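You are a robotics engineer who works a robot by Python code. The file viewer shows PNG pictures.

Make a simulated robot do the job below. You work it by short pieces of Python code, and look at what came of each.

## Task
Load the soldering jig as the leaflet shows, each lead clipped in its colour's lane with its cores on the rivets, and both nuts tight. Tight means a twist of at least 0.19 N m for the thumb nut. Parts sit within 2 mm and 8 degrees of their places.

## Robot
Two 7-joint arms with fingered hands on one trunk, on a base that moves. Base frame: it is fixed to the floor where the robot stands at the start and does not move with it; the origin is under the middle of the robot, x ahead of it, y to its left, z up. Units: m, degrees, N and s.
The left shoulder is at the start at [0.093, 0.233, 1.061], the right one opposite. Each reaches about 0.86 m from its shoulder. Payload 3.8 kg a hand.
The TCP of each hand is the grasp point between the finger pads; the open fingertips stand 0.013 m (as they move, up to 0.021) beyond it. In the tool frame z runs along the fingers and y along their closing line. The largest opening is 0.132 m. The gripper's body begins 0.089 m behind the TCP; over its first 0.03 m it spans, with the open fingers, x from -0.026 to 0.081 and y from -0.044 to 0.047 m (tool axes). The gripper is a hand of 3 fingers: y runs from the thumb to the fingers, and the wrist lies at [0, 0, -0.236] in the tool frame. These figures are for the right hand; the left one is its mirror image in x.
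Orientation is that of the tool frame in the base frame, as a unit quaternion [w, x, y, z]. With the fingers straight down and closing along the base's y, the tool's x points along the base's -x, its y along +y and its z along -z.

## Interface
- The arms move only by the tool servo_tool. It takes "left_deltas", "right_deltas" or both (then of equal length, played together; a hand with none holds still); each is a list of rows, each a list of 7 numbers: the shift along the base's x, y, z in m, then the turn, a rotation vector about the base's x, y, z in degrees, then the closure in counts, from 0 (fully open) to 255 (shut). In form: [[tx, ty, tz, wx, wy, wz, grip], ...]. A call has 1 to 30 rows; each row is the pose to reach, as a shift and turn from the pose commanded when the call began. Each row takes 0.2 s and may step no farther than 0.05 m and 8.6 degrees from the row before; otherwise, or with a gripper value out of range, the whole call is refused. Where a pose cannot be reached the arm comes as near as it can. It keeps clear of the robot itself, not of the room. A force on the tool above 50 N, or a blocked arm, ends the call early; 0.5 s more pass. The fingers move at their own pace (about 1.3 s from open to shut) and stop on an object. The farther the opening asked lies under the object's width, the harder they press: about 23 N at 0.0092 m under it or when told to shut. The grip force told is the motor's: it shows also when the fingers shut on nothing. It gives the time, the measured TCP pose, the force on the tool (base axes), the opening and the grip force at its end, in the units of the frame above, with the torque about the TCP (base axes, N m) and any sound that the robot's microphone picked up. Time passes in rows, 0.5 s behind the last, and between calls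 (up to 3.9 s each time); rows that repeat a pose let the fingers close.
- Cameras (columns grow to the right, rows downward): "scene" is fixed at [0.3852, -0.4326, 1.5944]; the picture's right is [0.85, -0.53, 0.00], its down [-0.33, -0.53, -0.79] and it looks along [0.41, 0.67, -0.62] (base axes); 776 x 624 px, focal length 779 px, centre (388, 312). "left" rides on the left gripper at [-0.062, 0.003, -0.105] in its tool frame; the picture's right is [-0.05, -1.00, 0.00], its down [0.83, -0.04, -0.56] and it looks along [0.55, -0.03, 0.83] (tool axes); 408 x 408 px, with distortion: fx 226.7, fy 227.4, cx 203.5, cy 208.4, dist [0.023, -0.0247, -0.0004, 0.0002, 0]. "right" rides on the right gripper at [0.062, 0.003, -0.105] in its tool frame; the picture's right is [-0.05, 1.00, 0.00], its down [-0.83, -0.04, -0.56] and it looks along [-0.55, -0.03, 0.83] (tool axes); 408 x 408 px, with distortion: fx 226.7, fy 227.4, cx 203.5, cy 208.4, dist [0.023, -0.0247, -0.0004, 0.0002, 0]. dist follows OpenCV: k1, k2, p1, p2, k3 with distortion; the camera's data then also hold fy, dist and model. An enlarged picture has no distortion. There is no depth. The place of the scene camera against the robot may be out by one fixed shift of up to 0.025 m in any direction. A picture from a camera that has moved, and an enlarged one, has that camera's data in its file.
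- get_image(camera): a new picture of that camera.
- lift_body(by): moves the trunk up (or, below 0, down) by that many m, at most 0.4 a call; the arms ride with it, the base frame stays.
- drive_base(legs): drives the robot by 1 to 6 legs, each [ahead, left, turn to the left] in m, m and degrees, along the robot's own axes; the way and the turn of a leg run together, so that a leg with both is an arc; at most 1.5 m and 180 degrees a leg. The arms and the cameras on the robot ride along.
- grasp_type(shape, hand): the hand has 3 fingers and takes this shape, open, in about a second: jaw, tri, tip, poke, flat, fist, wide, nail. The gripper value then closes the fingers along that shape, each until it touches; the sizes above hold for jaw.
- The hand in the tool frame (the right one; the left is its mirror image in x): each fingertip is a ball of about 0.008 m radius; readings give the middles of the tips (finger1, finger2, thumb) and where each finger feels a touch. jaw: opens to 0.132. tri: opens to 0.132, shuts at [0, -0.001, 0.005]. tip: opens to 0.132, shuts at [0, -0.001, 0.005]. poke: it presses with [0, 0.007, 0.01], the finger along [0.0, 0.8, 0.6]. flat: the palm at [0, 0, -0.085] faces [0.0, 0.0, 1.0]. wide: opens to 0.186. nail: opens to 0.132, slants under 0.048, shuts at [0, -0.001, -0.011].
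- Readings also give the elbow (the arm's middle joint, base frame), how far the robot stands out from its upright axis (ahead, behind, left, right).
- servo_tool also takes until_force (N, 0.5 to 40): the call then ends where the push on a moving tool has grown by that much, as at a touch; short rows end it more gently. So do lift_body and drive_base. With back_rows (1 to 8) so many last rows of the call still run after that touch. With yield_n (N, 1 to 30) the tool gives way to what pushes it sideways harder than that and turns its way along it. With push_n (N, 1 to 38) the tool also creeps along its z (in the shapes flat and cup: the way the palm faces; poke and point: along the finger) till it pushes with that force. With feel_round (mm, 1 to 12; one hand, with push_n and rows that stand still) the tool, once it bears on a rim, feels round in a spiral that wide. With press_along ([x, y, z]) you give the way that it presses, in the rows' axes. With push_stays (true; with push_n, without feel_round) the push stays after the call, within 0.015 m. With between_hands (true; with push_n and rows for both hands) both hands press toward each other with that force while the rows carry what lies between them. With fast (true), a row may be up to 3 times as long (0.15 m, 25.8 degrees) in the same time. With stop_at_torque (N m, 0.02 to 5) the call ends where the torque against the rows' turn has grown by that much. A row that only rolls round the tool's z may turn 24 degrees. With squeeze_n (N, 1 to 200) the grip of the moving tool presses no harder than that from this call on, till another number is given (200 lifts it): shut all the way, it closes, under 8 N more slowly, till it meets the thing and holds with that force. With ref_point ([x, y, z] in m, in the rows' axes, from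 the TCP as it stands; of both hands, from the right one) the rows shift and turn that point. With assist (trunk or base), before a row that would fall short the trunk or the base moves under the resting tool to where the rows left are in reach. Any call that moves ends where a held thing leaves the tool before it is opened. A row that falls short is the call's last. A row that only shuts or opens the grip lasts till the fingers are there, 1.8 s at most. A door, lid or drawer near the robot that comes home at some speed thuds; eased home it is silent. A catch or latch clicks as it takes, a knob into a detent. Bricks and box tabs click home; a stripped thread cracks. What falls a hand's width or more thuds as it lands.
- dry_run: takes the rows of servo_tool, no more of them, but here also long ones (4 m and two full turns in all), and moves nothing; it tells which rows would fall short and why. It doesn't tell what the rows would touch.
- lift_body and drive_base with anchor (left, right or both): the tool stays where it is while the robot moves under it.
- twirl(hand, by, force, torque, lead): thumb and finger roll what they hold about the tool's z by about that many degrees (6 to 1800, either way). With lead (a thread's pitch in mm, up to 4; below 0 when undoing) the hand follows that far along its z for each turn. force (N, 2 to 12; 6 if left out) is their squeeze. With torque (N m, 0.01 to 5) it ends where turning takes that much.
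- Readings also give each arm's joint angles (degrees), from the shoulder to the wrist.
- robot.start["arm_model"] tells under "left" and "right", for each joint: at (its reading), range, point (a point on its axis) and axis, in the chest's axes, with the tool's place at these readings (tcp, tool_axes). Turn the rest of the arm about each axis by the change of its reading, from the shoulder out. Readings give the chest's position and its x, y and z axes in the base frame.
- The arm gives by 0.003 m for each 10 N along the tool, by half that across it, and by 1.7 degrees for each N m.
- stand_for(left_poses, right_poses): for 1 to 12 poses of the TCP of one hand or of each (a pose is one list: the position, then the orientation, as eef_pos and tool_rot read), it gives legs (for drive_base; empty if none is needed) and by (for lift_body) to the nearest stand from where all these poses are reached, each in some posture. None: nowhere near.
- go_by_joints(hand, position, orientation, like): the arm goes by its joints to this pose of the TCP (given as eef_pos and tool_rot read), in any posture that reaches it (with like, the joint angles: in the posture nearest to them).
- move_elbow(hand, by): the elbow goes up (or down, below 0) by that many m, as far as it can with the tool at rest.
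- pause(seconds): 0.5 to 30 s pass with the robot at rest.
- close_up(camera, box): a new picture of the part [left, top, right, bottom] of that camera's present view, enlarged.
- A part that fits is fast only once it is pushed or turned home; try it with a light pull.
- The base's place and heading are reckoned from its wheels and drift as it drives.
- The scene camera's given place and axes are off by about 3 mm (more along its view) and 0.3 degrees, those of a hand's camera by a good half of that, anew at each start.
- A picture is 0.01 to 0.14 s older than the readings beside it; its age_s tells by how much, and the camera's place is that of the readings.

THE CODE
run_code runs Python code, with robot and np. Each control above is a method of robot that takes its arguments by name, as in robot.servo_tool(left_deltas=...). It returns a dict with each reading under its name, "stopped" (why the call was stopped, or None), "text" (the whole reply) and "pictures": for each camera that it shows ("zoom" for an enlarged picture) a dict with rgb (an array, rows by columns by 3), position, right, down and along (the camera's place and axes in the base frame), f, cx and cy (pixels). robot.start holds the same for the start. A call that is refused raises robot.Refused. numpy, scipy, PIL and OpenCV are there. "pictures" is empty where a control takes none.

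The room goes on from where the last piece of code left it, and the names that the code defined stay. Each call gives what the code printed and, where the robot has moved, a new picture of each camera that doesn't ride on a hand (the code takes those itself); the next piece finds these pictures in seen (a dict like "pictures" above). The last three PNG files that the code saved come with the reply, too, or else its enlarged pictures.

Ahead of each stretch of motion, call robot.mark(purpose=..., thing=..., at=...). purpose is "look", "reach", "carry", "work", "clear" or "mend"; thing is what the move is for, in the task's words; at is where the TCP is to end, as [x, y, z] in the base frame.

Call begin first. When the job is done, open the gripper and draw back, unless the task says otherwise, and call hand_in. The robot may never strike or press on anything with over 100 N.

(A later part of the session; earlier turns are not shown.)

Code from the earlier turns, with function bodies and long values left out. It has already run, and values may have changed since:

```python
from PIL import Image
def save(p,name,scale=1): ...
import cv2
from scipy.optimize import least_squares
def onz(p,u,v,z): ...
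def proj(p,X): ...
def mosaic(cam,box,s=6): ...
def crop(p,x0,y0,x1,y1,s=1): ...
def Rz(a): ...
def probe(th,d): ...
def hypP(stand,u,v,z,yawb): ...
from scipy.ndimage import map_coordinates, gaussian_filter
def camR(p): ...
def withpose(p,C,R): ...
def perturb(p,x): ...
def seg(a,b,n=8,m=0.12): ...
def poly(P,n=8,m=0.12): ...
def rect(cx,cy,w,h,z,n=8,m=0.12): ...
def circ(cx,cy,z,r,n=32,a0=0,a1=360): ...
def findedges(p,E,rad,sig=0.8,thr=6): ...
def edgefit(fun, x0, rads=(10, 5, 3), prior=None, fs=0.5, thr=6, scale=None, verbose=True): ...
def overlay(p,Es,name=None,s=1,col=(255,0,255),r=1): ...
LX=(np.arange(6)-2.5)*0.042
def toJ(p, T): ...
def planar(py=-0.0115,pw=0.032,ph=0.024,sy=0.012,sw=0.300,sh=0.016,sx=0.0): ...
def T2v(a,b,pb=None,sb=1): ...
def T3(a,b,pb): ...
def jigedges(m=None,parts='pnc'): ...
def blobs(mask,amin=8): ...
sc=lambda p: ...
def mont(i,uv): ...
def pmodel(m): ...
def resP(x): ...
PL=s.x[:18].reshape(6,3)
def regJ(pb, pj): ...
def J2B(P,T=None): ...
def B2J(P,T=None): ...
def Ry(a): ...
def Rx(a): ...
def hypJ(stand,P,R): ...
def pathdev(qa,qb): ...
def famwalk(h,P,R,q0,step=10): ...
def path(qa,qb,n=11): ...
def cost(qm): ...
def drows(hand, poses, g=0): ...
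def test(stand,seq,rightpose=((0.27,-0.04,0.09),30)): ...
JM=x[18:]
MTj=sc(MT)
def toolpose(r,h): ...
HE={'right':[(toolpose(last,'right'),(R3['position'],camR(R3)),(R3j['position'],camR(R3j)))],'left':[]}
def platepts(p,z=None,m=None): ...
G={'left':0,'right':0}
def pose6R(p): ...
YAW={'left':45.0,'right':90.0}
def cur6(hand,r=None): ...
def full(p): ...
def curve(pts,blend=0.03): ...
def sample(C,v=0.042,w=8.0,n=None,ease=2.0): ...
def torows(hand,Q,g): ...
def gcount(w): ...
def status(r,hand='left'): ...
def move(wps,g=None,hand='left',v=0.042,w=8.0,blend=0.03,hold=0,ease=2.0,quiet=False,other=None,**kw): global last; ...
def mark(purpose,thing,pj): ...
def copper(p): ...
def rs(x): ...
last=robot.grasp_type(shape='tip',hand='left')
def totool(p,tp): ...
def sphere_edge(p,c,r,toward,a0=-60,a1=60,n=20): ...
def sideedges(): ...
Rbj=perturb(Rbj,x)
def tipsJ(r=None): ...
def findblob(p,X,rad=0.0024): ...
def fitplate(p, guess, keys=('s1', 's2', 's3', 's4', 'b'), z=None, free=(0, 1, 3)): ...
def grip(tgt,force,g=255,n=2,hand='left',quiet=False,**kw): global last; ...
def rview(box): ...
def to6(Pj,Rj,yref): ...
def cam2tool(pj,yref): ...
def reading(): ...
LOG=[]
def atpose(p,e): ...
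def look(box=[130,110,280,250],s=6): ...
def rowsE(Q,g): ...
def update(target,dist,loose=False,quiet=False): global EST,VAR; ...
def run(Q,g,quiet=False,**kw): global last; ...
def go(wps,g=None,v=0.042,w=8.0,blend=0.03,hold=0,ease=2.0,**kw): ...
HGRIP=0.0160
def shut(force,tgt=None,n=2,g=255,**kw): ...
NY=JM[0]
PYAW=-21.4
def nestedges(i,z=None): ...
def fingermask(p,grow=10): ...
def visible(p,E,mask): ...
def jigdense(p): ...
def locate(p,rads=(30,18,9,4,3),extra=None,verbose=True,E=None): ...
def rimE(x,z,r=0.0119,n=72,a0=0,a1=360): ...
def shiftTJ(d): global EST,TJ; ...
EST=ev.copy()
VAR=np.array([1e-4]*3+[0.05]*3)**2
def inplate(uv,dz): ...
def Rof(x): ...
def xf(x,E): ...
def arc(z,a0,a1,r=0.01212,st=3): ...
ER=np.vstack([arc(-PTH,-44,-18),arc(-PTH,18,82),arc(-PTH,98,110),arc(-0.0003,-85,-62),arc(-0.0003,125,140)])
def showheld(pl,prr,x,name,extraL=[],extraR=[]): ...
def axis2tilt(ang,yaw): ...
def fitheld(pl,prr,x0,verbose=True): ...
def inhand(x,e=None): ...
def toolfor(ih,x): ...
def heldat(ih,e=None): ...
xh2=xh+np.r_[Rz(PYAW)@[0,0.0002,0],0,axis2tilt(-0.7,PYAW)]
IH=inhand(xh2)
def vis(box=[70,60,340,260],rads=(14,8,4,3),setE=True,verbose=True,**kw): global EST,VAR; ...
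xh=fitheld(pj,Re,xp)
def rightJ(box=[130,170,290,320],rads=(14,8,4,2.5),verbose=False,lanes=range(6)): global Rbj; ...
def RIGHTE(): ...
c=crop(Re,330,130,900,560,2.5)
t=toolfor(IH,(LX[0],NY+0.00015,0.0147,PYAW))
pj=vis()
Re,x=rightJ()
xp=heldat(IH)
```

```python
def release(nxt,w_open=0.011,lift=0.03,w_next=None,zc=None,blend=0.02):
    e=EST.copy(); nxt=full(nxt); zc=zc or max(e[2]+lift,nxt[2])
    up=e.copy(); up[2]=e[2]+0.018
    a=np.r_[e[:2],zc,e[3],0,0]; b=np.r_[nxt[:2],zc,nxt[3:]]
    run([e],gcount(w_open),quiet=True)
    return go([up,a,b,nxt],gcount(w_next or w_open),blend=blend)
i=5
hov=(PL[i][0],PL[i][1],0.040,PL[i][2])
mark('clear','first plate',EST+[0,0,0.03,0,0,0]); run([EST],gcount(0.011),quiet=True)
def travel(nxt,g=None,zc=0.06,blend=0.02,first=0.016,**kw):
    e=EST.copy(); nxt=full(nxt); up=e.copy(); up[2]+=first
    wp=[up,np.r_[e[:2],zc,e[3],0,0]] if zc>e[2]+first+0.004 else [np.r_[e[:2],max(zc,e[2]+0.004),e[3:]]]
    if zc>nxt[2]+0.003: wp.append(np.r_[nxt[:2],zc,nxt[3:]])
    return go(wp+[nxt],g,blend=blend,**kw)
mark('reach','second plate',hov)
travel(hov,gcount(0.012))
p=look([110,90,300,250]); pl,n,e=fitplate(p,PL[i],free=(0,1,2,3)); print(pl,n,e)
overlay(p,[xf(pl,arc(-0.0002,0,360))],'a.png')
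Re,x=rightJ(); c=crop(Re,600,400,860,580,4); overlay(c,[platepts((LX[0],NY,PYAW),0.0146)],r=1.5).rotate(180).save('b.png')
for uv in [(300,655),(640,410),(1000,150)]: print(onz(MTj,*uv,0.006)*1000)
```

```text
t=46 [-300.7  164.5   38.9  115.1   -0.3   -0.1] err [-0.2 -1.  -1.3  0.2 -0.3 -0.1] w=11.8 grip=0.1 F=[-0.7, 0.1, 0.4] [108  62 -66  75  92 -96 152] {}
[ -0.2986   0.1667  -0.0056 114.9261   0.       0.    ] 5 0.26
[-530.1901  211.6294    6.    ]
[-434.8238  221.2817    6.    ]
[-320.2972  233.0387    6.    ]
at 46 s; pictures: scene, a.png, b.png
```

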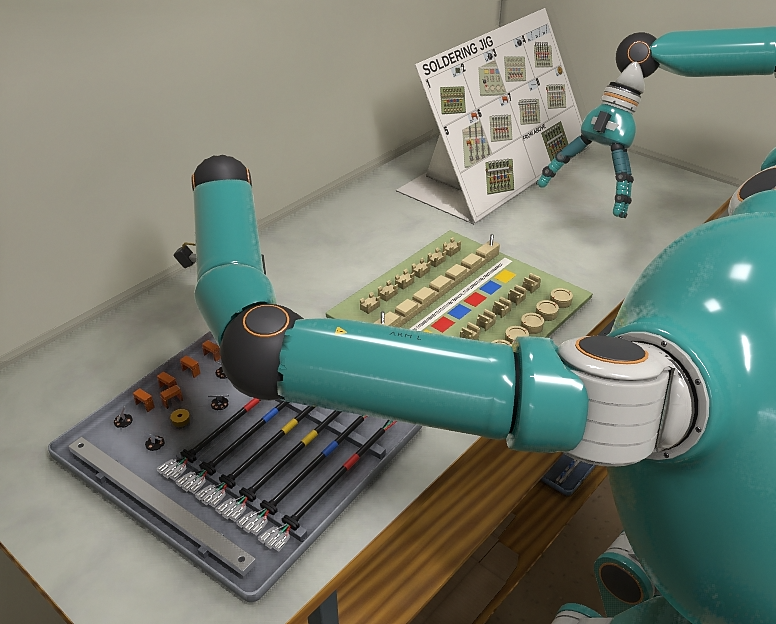

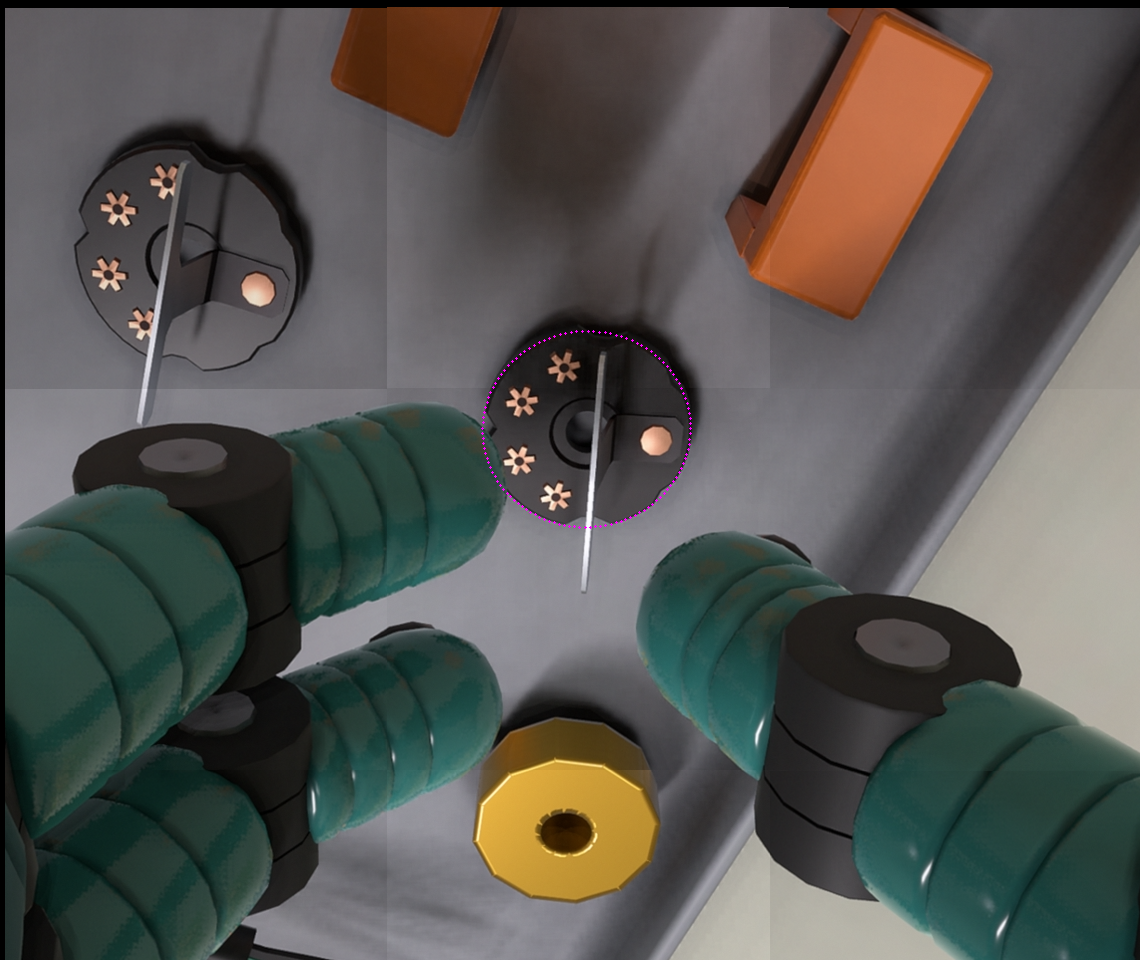

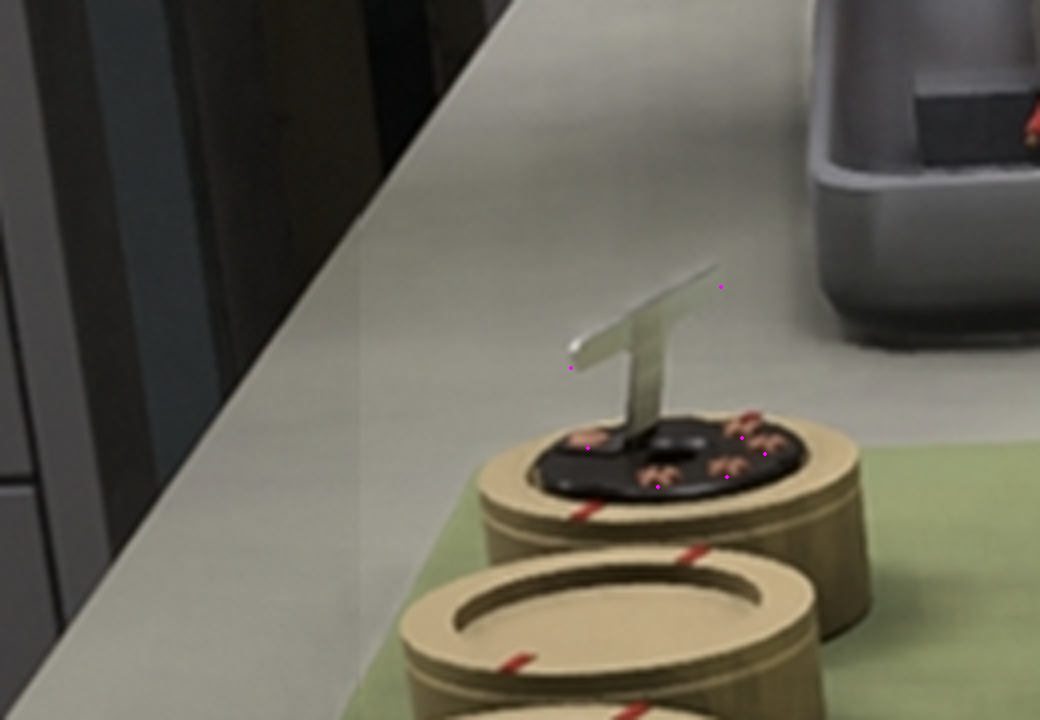

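```python
PTH=0.0031
EL=np.vstack([arc(-PTH,-44,-18),arc(-0.0007,-75,-64),arc(-0.0006,128,143,st=2)])
ER=np.vstack([arc(-PTH,-44,-18),arc(-PTH,18,82),arc(-PTH,98,110),arc(-0.0006,-85,-62),arc(-0.0006,125,140)])
IH0=(IH[0]-[0,0,0.0005],IH[1])
def pickplate(pl,lane,name,flip=False):
    global pj,Re,xh,IHn
    yaw=pl[3]+0.3+(180 if flip else 0); yaw=EST[3]+(yaw-EST[3]+180)%360-180
    tgt=np.array([pl[0],pl[1],pl[2]+HGRIP,yaw,0,0])
    mark('reach',name,tgt)
    go([tgt+[0,0,0.012,0,0,0],tgt],v=0.012)
    shut(8)
    tz=[t[2] for t in last.get('left_touch',[])]
    if last['left_grasp_force']<6.5 or len(tz)<3 or np.mean(tz)>0.0058:
        print('doubtful grip'); save(look([150,140,260,240]),'a.png'); return False
    return carryplate(lane,name)
def carryplate(lane,name):
    global pj,Re,xh,IHn
    YAW['left']=PYAW; e=EST.copy(); EST[3]=PYAW; hov=toolfor(IH0,(LX[lane],NY,0.0245,PYAW)); EST[3]=e[3]
    mark('carry',name,hov)
    travel(hov,zc=0.062)
    pj=vis(rads=(24,14,8,4,3)); Re,x=rightJ()
    xh=fitheld(pj,Re,heldat(IH0)); IHn=inhand(xh); print('in hand',np.round(IHn[0]*1000,2),'was',np.round(IH0[0]*1000,2))
    showheld(pj,Re,xh,'a.png',[nestedges(lane)]); return True
pickplate(pl,1,'second plate')
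```

```text
t=47 [-298.   167.1   10.7  115.2    0.1    0.1] err [ 1.2  0.8  0.6 -0.1  0.1  0.2] w=11.8 grip=0.1 F=[0.7, 0.7, 0.3] [105  61 -67  75  90 -93 153] {}
t=49 [-297.7  167.3   10.8  115.2    0.1    0.1] err [ 0.7  0.5  0.1 -0.   0.1  0.1] w=0.2 grip=8.2 F=[-0.1, -0.4, 0.1] [105  61 -67  75  90 -93 153] {'left_mean force': [0.14, 0.03, -0.01], 'left_touch': [[-0.0107, 0.0024, 0.0033], [0.0115, 0.001, 0.0049], [-0.0002, -0.0025, 0.0041]]}
t=53 [ -62.3 -116.4   38.9  -20.9   -6.1    1.3] err [-0.1  0.1 -0.1  0.2 -0.2 -0.1] w=0.0 grip=7.7 F=[0.3, -0.2, 0.1] [112  42 -66 122 101 -96  85] {'left_touch': [[-0.0106, 0.0025, 0.0053], [0.0101, 0.0009, 0.005], [0.0003, -0.0021, 0.0041]]}
edges 147 inliers 145 med 0.3
vision [ -62.29 -116.52   38.7   -20.72   -6.29    1.03] diff [ 0.02 -0.13 -0.22  0.19 -0.21 -0.25]
held fit med 0.46 [ -62.71 -116.51   24.32  -21.01    3.88    8.87]
in hand [ 0.71  1.43 14.3 ] was [ 0.83  0.96 14.5 ]
at 53 s; pictures: scene, a.png
```

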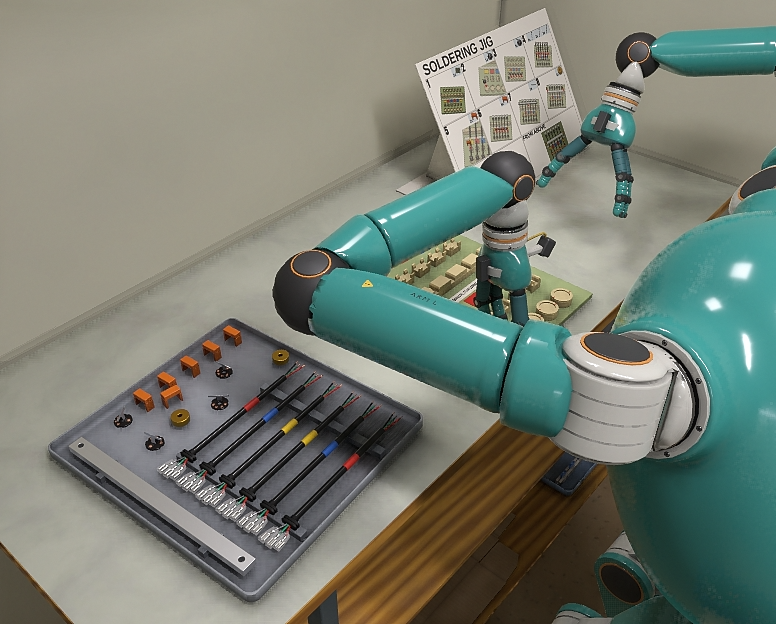

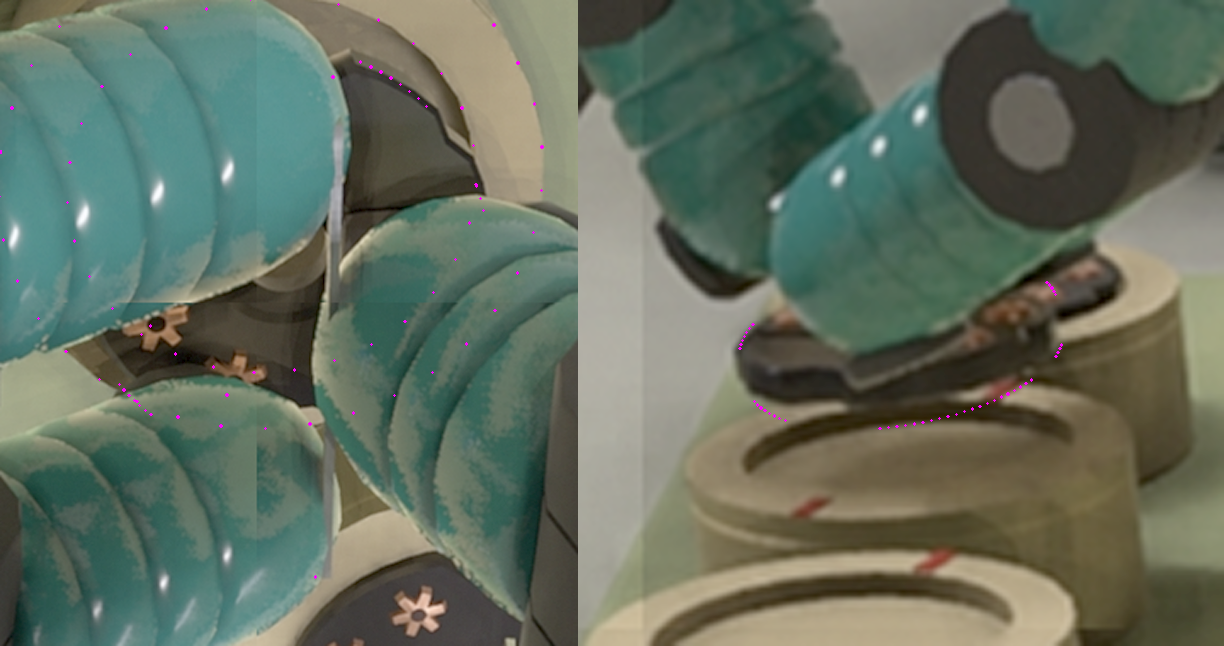

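```python
def darkedges(p,E,cen,rad,step=0.25):
    # first change from the plate's neutral black to something else, going outward
    G_=[gaussian_filter(p['rgb'][...,c].astype(np.float32),0.7) for c in range(3)] if '_d' not in p or p['_d'][0] is not p['rgb'] else p['_d'][1]; p['_d']=(p['rgb'],G_)
    uv=proj(p,E[:,:3]); t=proj(p,E[:,:3]+1e-4*E[:,3:])-uv; t/=np.linalg.norm(t,axis=1)[:,None]; n=np.c_[-t[:,1],t[:,0]]
    n*=np.sign(((uv-proj(p,cen))*n).sum(1))[:,None]
    s=np.arange(-rad,rad+.01,step); q=uv[:,None]+s[None,:,None]*n[:,None]
    c=[map_coordinates(g,[q[...,1],q[...,0]],order=1,mode='nearest') for g in G_]
    val=c[0]+c[1]-c[2]*1.2; off=np.zeros(len(E)); ok=np.zeros(len(E),bool); k=int(1/step)
    for i in range(len(E)):
        v=val[i]; g=v[2*k:]-v[:-2*k]; base=np.minimum.accumulate(v)[:-2*k]
        cand=[j for j in range(1,len(g)-1) if g[j]>=g[j-1] and g[j]>g[j+1] and g[j]>7 and base[j]<45 and v[max(0,j-2*k)]<base[j]+14 and v[min(j+3*k,len(v)-1)]>base[j]+16]
        if cand: off[i]=s[cand[0]+k]; ok[i]=True
    return uv+off[:,None]*n,n,ok
RIV={'s3':np.array([-0.00365,0.00790,0]),'s4':np.array([-0.0081,0.0032,0])}
def rivethole(p,X,rad=26):
    uv=proj(p,X); n=rad+22; u0,v0=int(uv[0])-n,int(uv[1])-n; w=p['rgb'][v0:v0+2*n+1,u0:u0+2*n+1].astype(np.float32)
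    cu=np.clip(w[...,0]-w[...,2]*0.5-w[...,1]*0.5,0,60); k=p['f']/((X-p['position'])@p['along'])*1e-3
    yy,xx=np.mgrid[-22:23,-22:23]; rr=np.hypot(xx,yy/0.85)/k
    ring=((rr>0.65)&(rr<1.5)).astype(np.float32); hole=(rr<0.5).astype(np.float32); out=((rr>1.9)&(rr<2.1)).astype(np.float32)
    sc_=cv2.matchTemplate(cu,ring/ring.sum()-1.3*hole/hole.sum()-0.5*out/out.sum(),cv2.TM_CCORR); j=np.unravel_index(np.argmax(sc_),sc_.shape)
    return np.array([u0+22+j[1],v0+22+j[0]],float),float(sc_[j])
EL=np.vstack([arc(-PTH,-44,-20),arc(-0.0007,-72,-64,st=2),arc(-0.0006,128,140,st=2)])
ER=np.vstack([arc(-PTH,-44,-18),arc(-PTH,18,82),arc(-0.0006,-85,-62)])
def fitheld(pl,prr,x0,verbose=True):
    x=np.array(x0,float); sc_=np.array([1e-3]*3+[5]*2); x00=x.copy(); mk=lambda y: np.r_[y[:3],x00[3],y[3:]]
    hs={k:rivethole(pl,xf(x,v[None])[0],22) for k,v in RIV.items()}; best=max(h[1] for h in hs.values()); hs={k:h for k,h in hs.items() if h[1]>0.85*best}
    for rad in (0,9,6,4):
        if rad: oL=darkedges(pl,xf(x,EL),x[:3],rad*1.6); oR=darkedges(prr,xf(x,ER),x[:3]-[0,0,0.0015],rad*0.9)
        def rs(y):
            y=mk(y); r=[proj(pl,xf(y,RIV[k][None])[0])-h[0] for k,h in hs.items()]+[(y-x00)/np.array([.002,.002,.0015,0.3,3,1.0])]
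            if rad: r+=[((proj(pl,xf(y,EL)[:,:3])-oL[0])*oL[1]).sum(1)[oL[2]]*0.4,((proj(prr,xf(y,ER)[:,:3])-oR[0])*oR[1]).sum(1)[oR[2]]*0.7]
            return np.concatenate(r)
        s=least_squares(rs,np.r_[x[:3],x[4:]],x_scale=sc_,loss='cauchy',f_scale=max(1.0,rad/5) if rad else 50); x=mk(s.x)
    if verbose: print('held',list(hs),oL[2].sum(),oR[2].sum(),'med',np.round(np.median(np.abs(s.fun)),2),np.round(x*[1000,1000,1000,1,1,1],2))
    return x
xh=fitheld(pj,Re,heldat(IH0)); IHn=inhand(xh); print('in hand',np.round(IHn[0]*1000,2),'was',np.round(IH0[0]*1000,2))
showheld(pj,Re,xh,'a.png',[nestedges(1)])
```

```text
held ['s3'] 14 29 med 0.24 [ -63.36 -116.86   23.68  -21.01    1.21   -4.42]
in hand [ 1.21  0.95 14.99] was [ 0.83  0.96 14.5 ]
at 53 s; pictures: a.png
```

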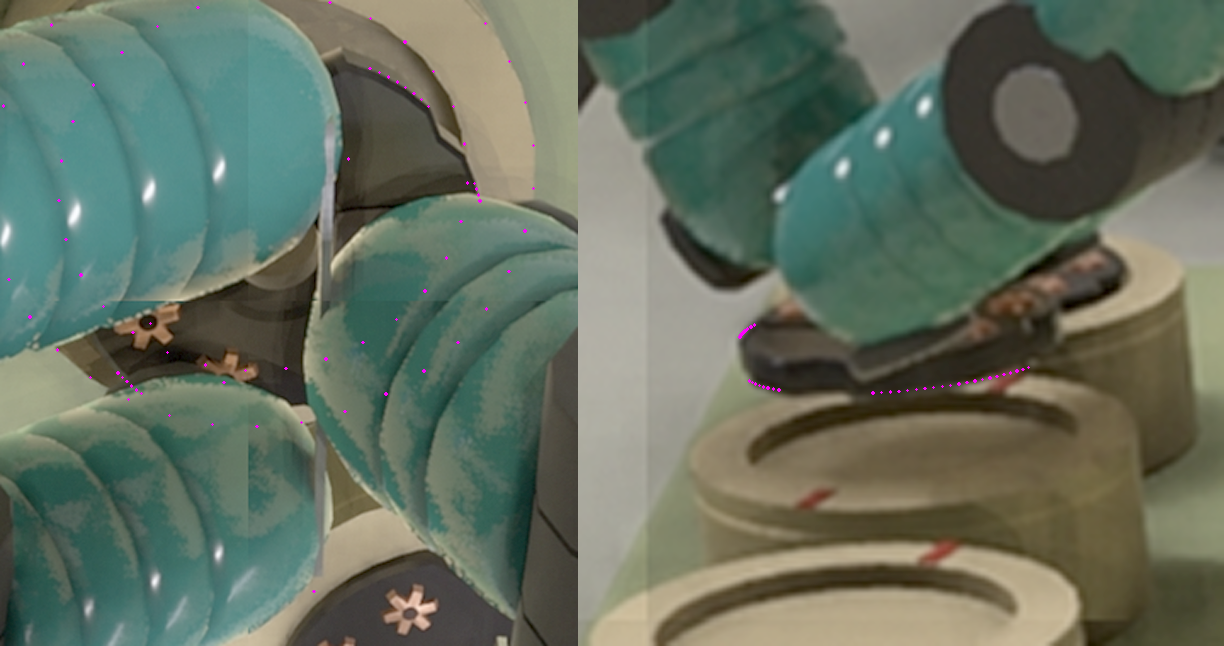

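```python
ZSEAT=0.0153
def seatplate(lane):
    global pj,Re,IHs
    x=xh.copy(); x[4:]*=[0.6,0.3]; x[:3]=0.8*xh[:3]+0.2*heldat(IH0)[:3]; IHs=inhand(x)
    t=toolfor(IHs,(LX[lane],NY,ZSEAT,PYAW))
    go([t+[0,0,0.005,0,0,0],t],v=0.003,w=2.5,hold=2,blend=0.002)
    pj=vis(); Re,_=rightJ(); xp=heldat(IHs); print('pred',np.round((xp-[LX[lane],NY,0,0,0,0])*[1000,1000,1000,1,1,1],2))
    showheld(pj,Re,xp,'a.png',[nestedges(lane)])
seatplate(1)
```

```text
t=55 [ -61.7 -116.2   30.3  -21.2   -6.9    2.5] err [-0.7  0.4  0.7 -0.7  0.3  0.3] w=0.0 grip=8.3 F=[-1.3, -1.0, -0.2] [112  40 -67 121 100 -97  84] {'left_mean force': [-0.3, -0.4, 0.8], 'left_touch': [[-0.0109, 0.0019, 0.0049], [0.0113, 0.0018, 0.0054], [0.0001, -0.0023, 0.0035]]}
edges 146 inliers 141 med 0.28
vision [ -61.79 -116.15   30.96  -21.52   -6.8     2.44] diff [-0.04  0.07  0.68 -0.28  0.1  -0.05]
pred [ -0.13   0.18  16.06 -21.88   0.18  -0.01]
at 55 s; pictures: scene, a.png
```

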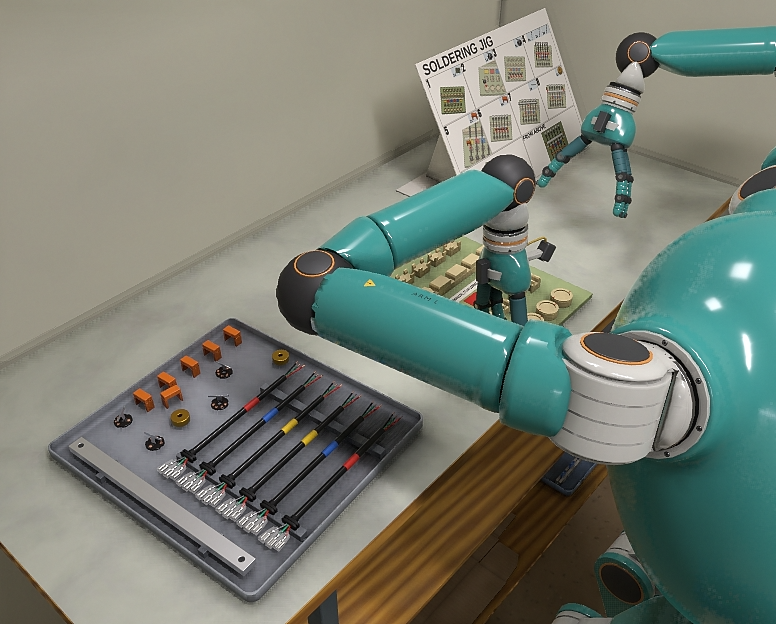

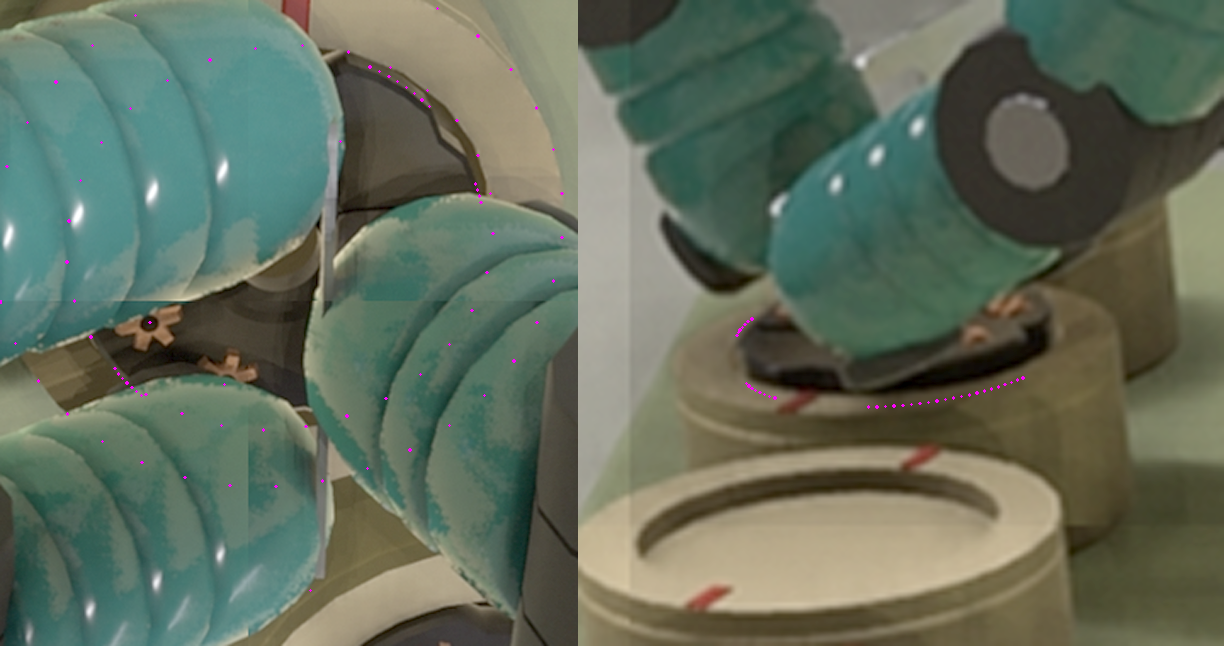

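```python
def checknests(lanes,name='b.png'):
    global Re
    Re,_=rightJ(); ims=[]
    for l in lanes:
        X=np.array([LX[l],NY,0.019]); uv=proj(Re,X).astype(int); hw=int(0.021*Re['f']/np.linalg.norm(X-Re['position']))
        c=crop(Re,uv[0]-hw,uv[1]-int(hw*0.8),uv[0]+hw,uv[1]+int(hw*0.8),240/hw)
        ims.append(overlay(c,[platepts((LX[l],NY,PYAW),0.0155)],r=1.5).rotate(180))
    im=Image.new('RGB',(480*min(3,len(ims)),384*((len(ims)+2)//3)))
    for k,a in enumerate(ims): im.paste(a,(480*(k%3),384*(k//3)))
    im.save(name)
def nextplate(i,name,prev,yaw=None):
    global pl
    mark('clear',prev,EST+[0,0,0.03,0,0,0]); run([EST],gcount(0.011),quiet=True)
    hov=(PL[i][0]+0.0008,PL[i][1]+0.0008,0.040,PL[i][2] if yaw is None else yaw); mark('reach',name,hov)
    travel(hov,gcount(0.012))
    p=look([110,90,300,250]); pl,n,e=fitplate(p,PL[i],free=(0,1,2,3)); print(pl,n,e)
    overlay(p,[xf(pl,arc(-0.0006,0,360))]).resize((760,640)).save('a.png')
nextplate(4,'third plate','second plate'); checknests([0,1])
```

```text
t=60 [-347.3  161.5   39.3  100.6   -0.    -0.1] err [ 0.2 -0.7 -0.8  0.3 -0.  -0.1] w=12.2 grip=0.0 F=[0.8, 0.3, -0.3] [107  68 -68  75  93 -94 133] {}
[ -0.3472   0.1625  -0.0051 100.1184   0.       0.    ] 4 0.16
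at 60 s; pictures: scene, a.png, b.png
```

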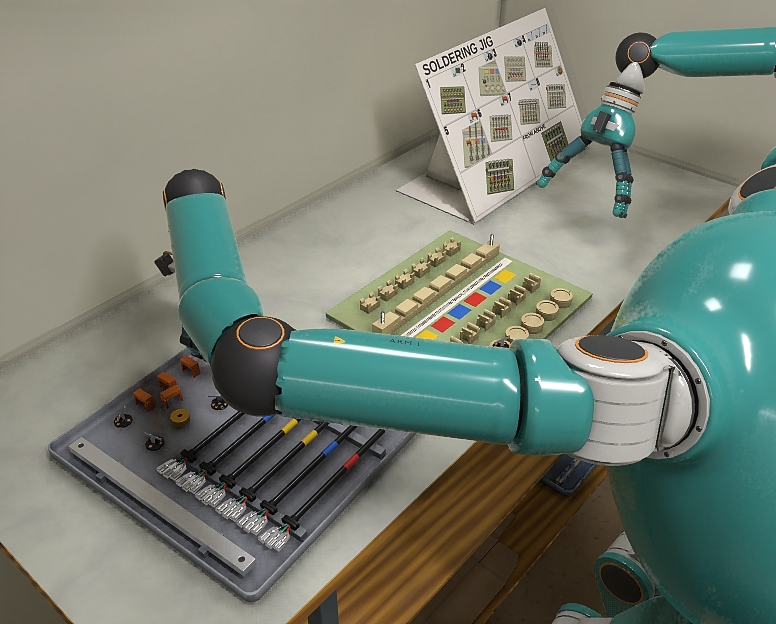

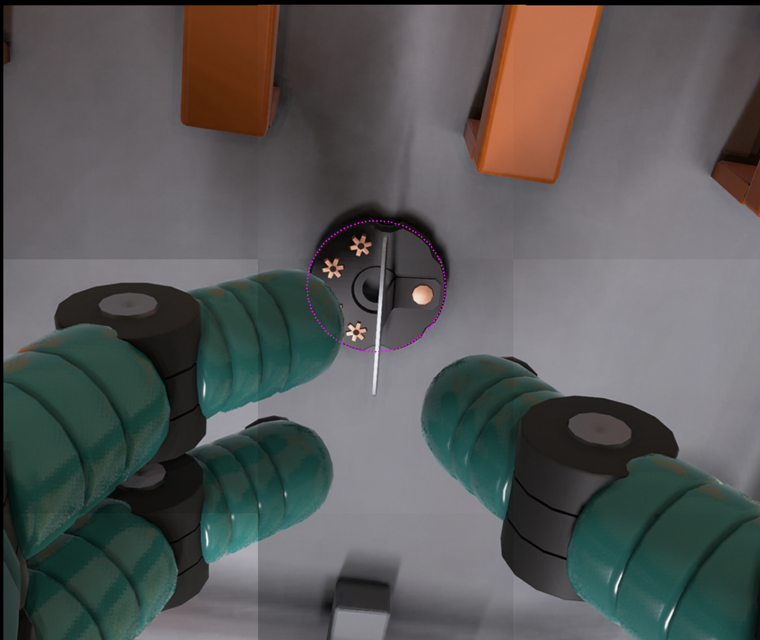

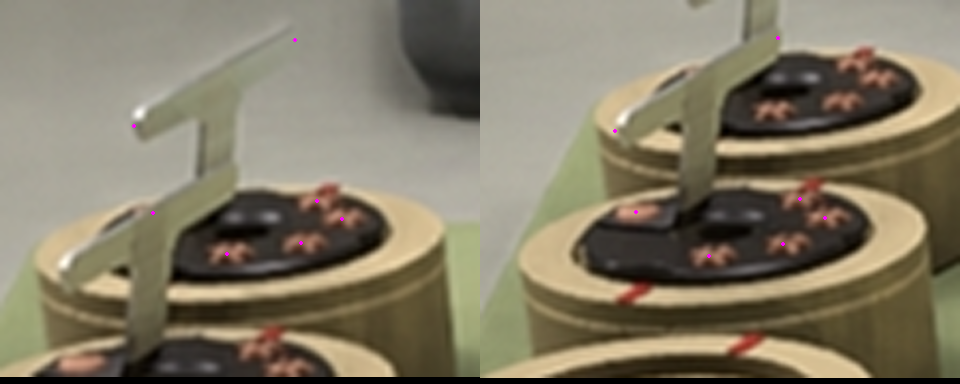

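```python
IH0=((IH0[0]+IHs[0])/2,IH0[1])
pickplate(pl,2,'third plate')
```

```text
t=62 [-347.4  162.7   11.1  100.5    0.    -0. ] err [-0.4  0.4  0.5  0.2  0.  -0. ] w=12.2 grip=0.0 F=[0.8, 0.6, 0.2] [104  67 -68  75  92 -91 133] {}
t=63 [-347.5  162.8   11.3  100.5    0.    -0. ] err [-0.2  0.2  0.5  0.1  0.  -0. ] w=2.1 grip=8.3 F=[0.3, -0.2, -0.3] [104  67 -68  75  92 -91 133] {'left_mean force': [-0.18, 0.05, 0.07], 'left_touch': [[-0.011, 0.0014, 0.0027], [0.0115, 0.0013, 0.003], [-0.0001, -0.0017, 0.004]]}
t=67 [ -20.3 -116.4   39.3  -21.3   -6.1    1.5] err [-0.2  0.2  0.1 -0.3 -0.2  0.2] w=2.1 grip=7.6 F=[0.1, 0.1, 0.3] [114  34 -66 115  99 -98  86] {'left_touch': [[-0.0111, 0.0011, 0.0033], [0.0111, 0.0026, 0.0035], [0.0001, -0.0023, 0.0038]]}
edges 173 inliers 169 med 0.29
vision [ -19.66 -116.3    39.4   -21.26   -6.1     1.3 ] diff [ 0.6   0.05  0.11  0.08 -0.04 -0.25]
held ['s3', 's4'] 15 27 med 0.4 [ -20.37 -116.31   24.77  -21.56    0.43   -4.73]
in hand [ 0.92  1.3  14.56] was [ 0.98  0.96 14.7 ]
at 67 s; pictures: scene, a.png
```

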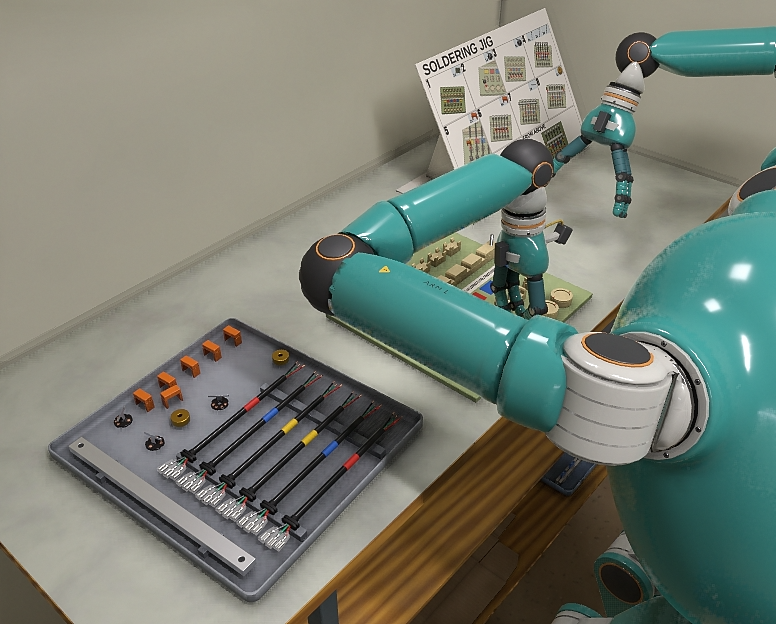

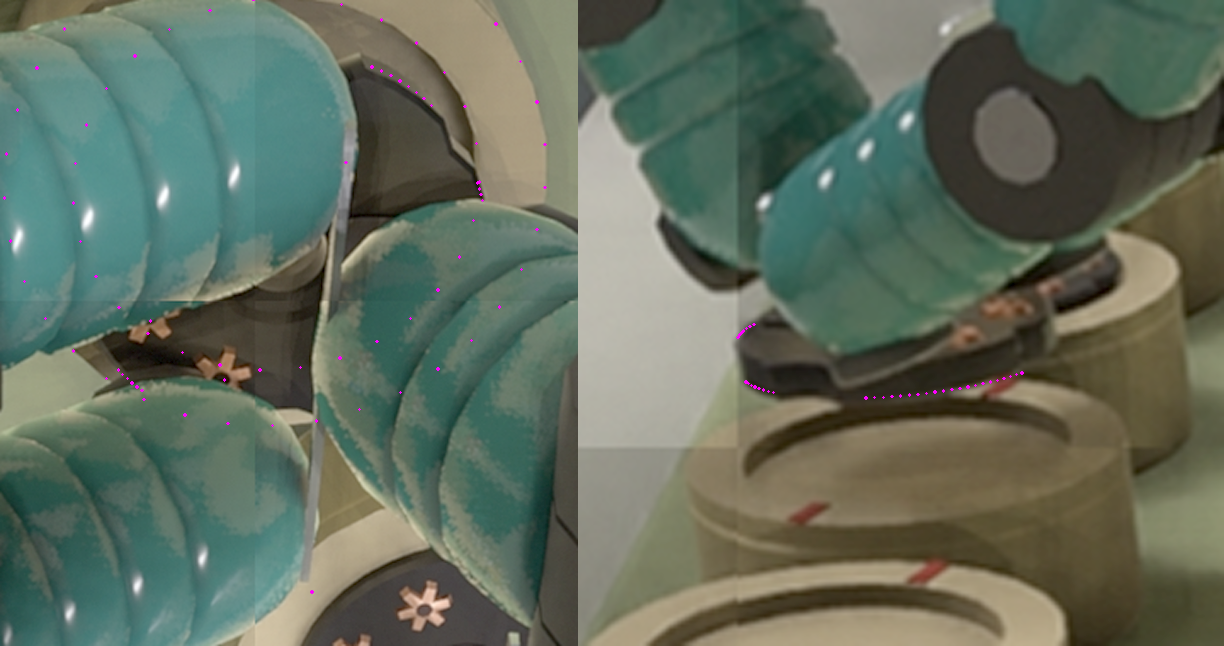

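```python
def seatplate(lane,dyaw=0):
    global pj,Re,IHs
    x=xh.copy(); x[4:]*=[0.5,0.0]; x[3]+=dyaw; x[:3]=0.8*xh[:3]+0.2*heldat(IH0)[:3]; IHs=inhand(x)
    t=toolfor(IHs,(LX[lane],NY,ZSEAT-0.0002,PYAW))
    go([t+[0,0,0.005,0,0,0],t],v=0.003,w=2.5,hold=2,blend=0.002)
    pj=vis(); Re,_=rightJ(); xp=heldat(IHs); print('pred',np.round((xp-[LX[lane],NY,0,0,0,0])*[1000,1000,1000,1,1,1],2))
    showheld(pj,Re,xp,'a.png',[nestedges(lane)])
seatplate(2,-2.3)
```

```text
t=69 [ -20.4 -116.5   29.7  -18.9   -6.3    1.1] err [-1.   1.3 -0.2 -0.3  0.3  0.3] w=2.1 grip=7.9 F=[0.2, -1.0, 1.0] [113  34 -67 116  98 -96  88] {'left_mean force': [0.09, 0.04, 1.08], 'left_touch': [[-0.0109, 0.001, 0.0027], [0.0121, 0.002, 0.0038], [0.0002, -0.0015, 0.0038]]}
edges 153 inliers 149 med 0.29
vision [ -20.76 -116.03   30.17  -18.88   -6.19    0.99] diff [-0.37  0.43  0.45  0.    0.09 -0.12]
pred [ -0.49   0.65  15.52 -21.48   0.18  -0.05]
at 69 s; pictures: scene, a.png
```

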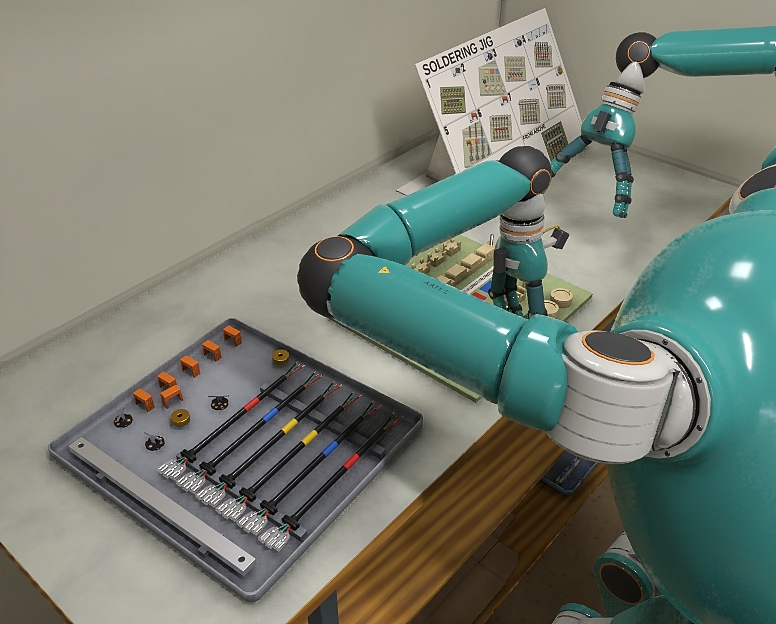

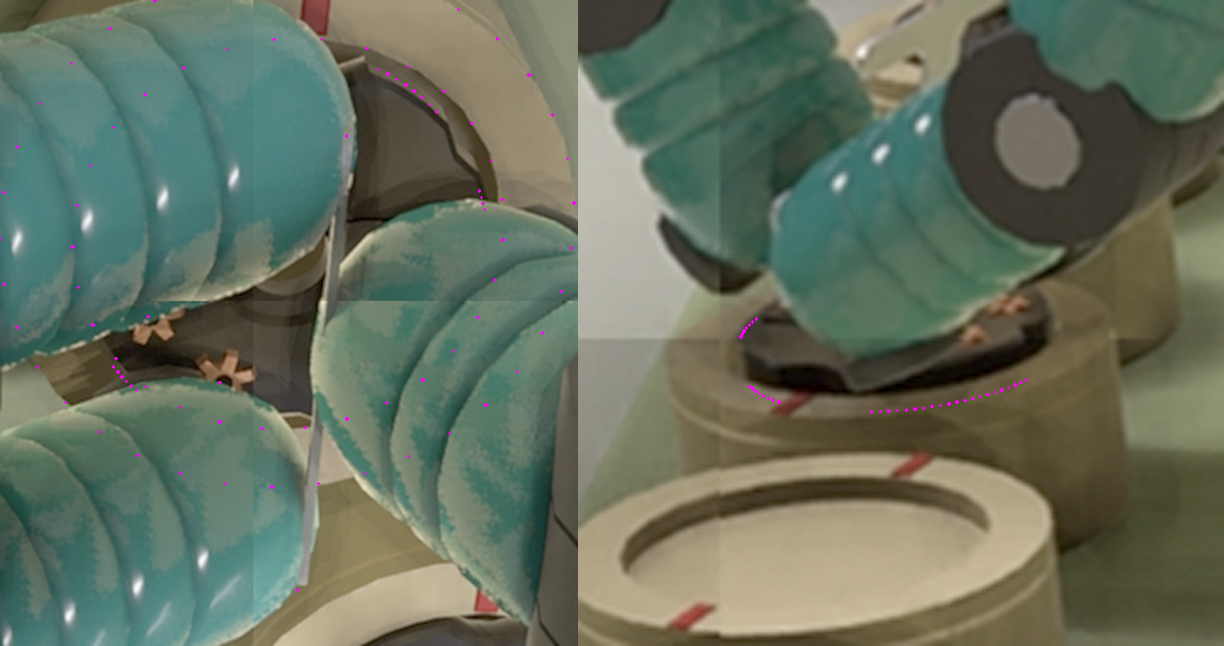

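```python
def nextplate(i,name,prev,yaw=None,nudge=None,wopen=0.012):
    global pl
    mark('clear',prev,EST+[0,0,0.03,0,0,0])
    if nudge is None: run([EST],gcount(0.011),quiet=True)
    else:
        t=EST+np.r_[nudge,0,0,0]; run([t,t,t],[G['left']]*2+[gcount(0.011)],quiet=True)
    hov=(PL[i][0]+0.0008,PL[i][1]+0.0008,0.042,PL[i][2] if yaw is None else yaw); mark('reach',name,hov)
    travel(hov,gcount(wopen))
    p=look([110,90,300,250]); pl,n,e=fitplate(p,PL[i],free=(0,1,2,3)); print(pl,n,e)
    overlay(p,[xf(pl,arc(-0.0006,0,360))]).resize((760,640)).save('a.png')
nextplate(1,'fourth plate','third plate',nudge=[0.0004,-0.0005,0]); checknests([1,2])
```

```text
t=74 [-493.9  125.1   41.5  -74.3    0.3    0.1] err [-0.7  0.4 -0.6  0.2  0.3  0.1] w=11.6 grip=0.0 F=[1.1, 0.6, 1.0] [ 92  81 -54  74  91 -96 -59] {}
[ -0.4952   0.1262  -0.0041 -75.3479   0.       0.    ] 4 0.21
at 74 s; pictures: scene, a.png, b.png
```

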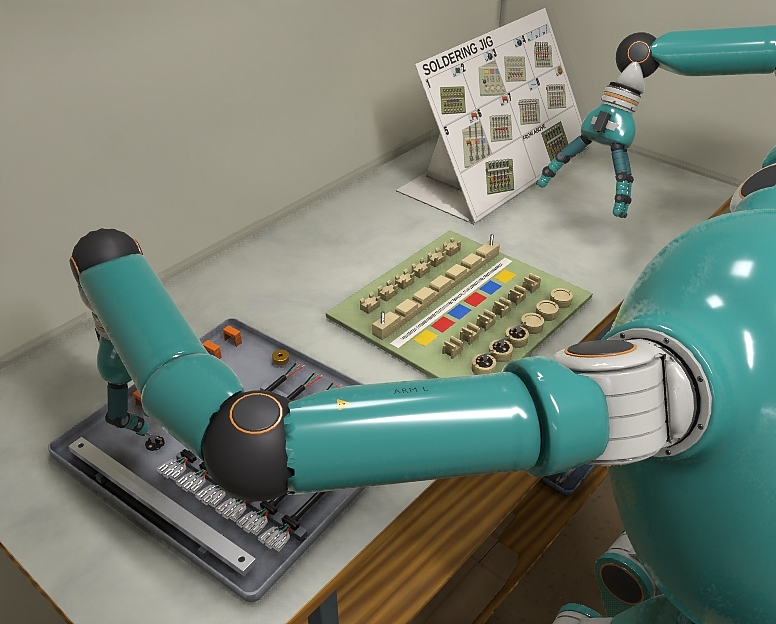

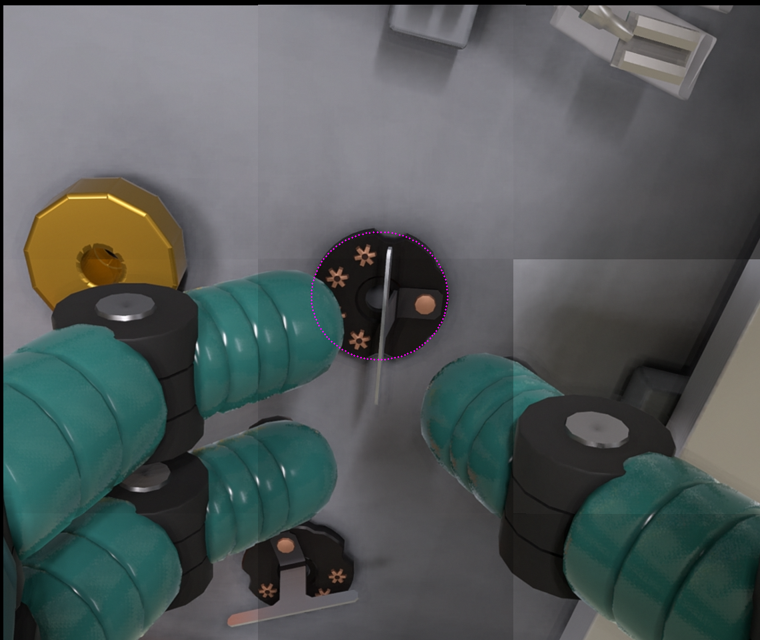

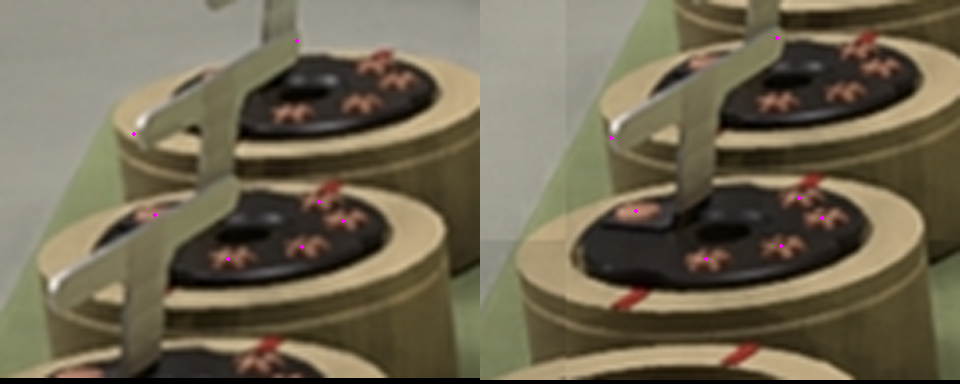

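```python
def blendpl():
    global pl
    p=look([110,90,300,250]); pl,n,e=fitplate(p,np.r_[pl[:2],0.5*(pl[2]-0.0054),pl[3:]]); print(pl,n,e)
blendpl(); pickplate(pl,3,'fourth plate')
```

```text
[ -0.4953   0.1265  -0.0048 -75.3557   0.       0.    ] 4 0.23
t=75 [-494.8  126.5   10.9  -75.1    0.2    0. ] err [ 0.8  0.  -0.7 -0.1  0.3  0.1] w=11.6 grip=0.0 F=[-0.1, -0.1, 1.0] [ 89  80 -54  74  90 -92 -60] {}
t=76 [-494.7  126.5   10.8  -75.2    0.2    0.1] err [ 0.3 -0.1 -0.2 -0.1  0.2  0.1] w=0.2 grip=8.2 F=[1.0, 0.9, 0.2] [ 89  80 -54  74  90 -92 -60] {'left_mean force': [0.12, 0.0, 0.16], 'left_touch': [[-0.0118, 0.0024, 0.0026], [0.0105, 0.0021, 0.0045], [-0.0001, -0.0005, 0.0039]]}
t=80 [  20.9 -116.4   39.   -21.3   -5.9    1.3] err [-1.1  0.1 -0.2 -0.2  0.  -0.1] w=0.0 grip=7.8 F=[-0.6, 1.0, 0.3] [117  27 -69 108  99 -95  86] {'left_touch': [[-0.0124, 0.0034, 0.0028], [0.0106, 0.0017, 0.0065], [-0.0006, -0.0011, 0.0041]]}
edges 172 inliers 168 med 0.3
vision [  21.6  -117.38   40.08  -21.11   -6.02    1.02] diff [ 0.71 -0.98  1.06  0.15 -0.16 -0.28]
held ['s3', 's4'] 17 29 med 0.27 [  21.85 -117.41   25.48  -21.4    -1.04   -3.54]
in hand [ 0.06  1.58 14.52] was [ 0.98  0.96 14.7 ]
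at 80 s; pictures: scene, a.png
```

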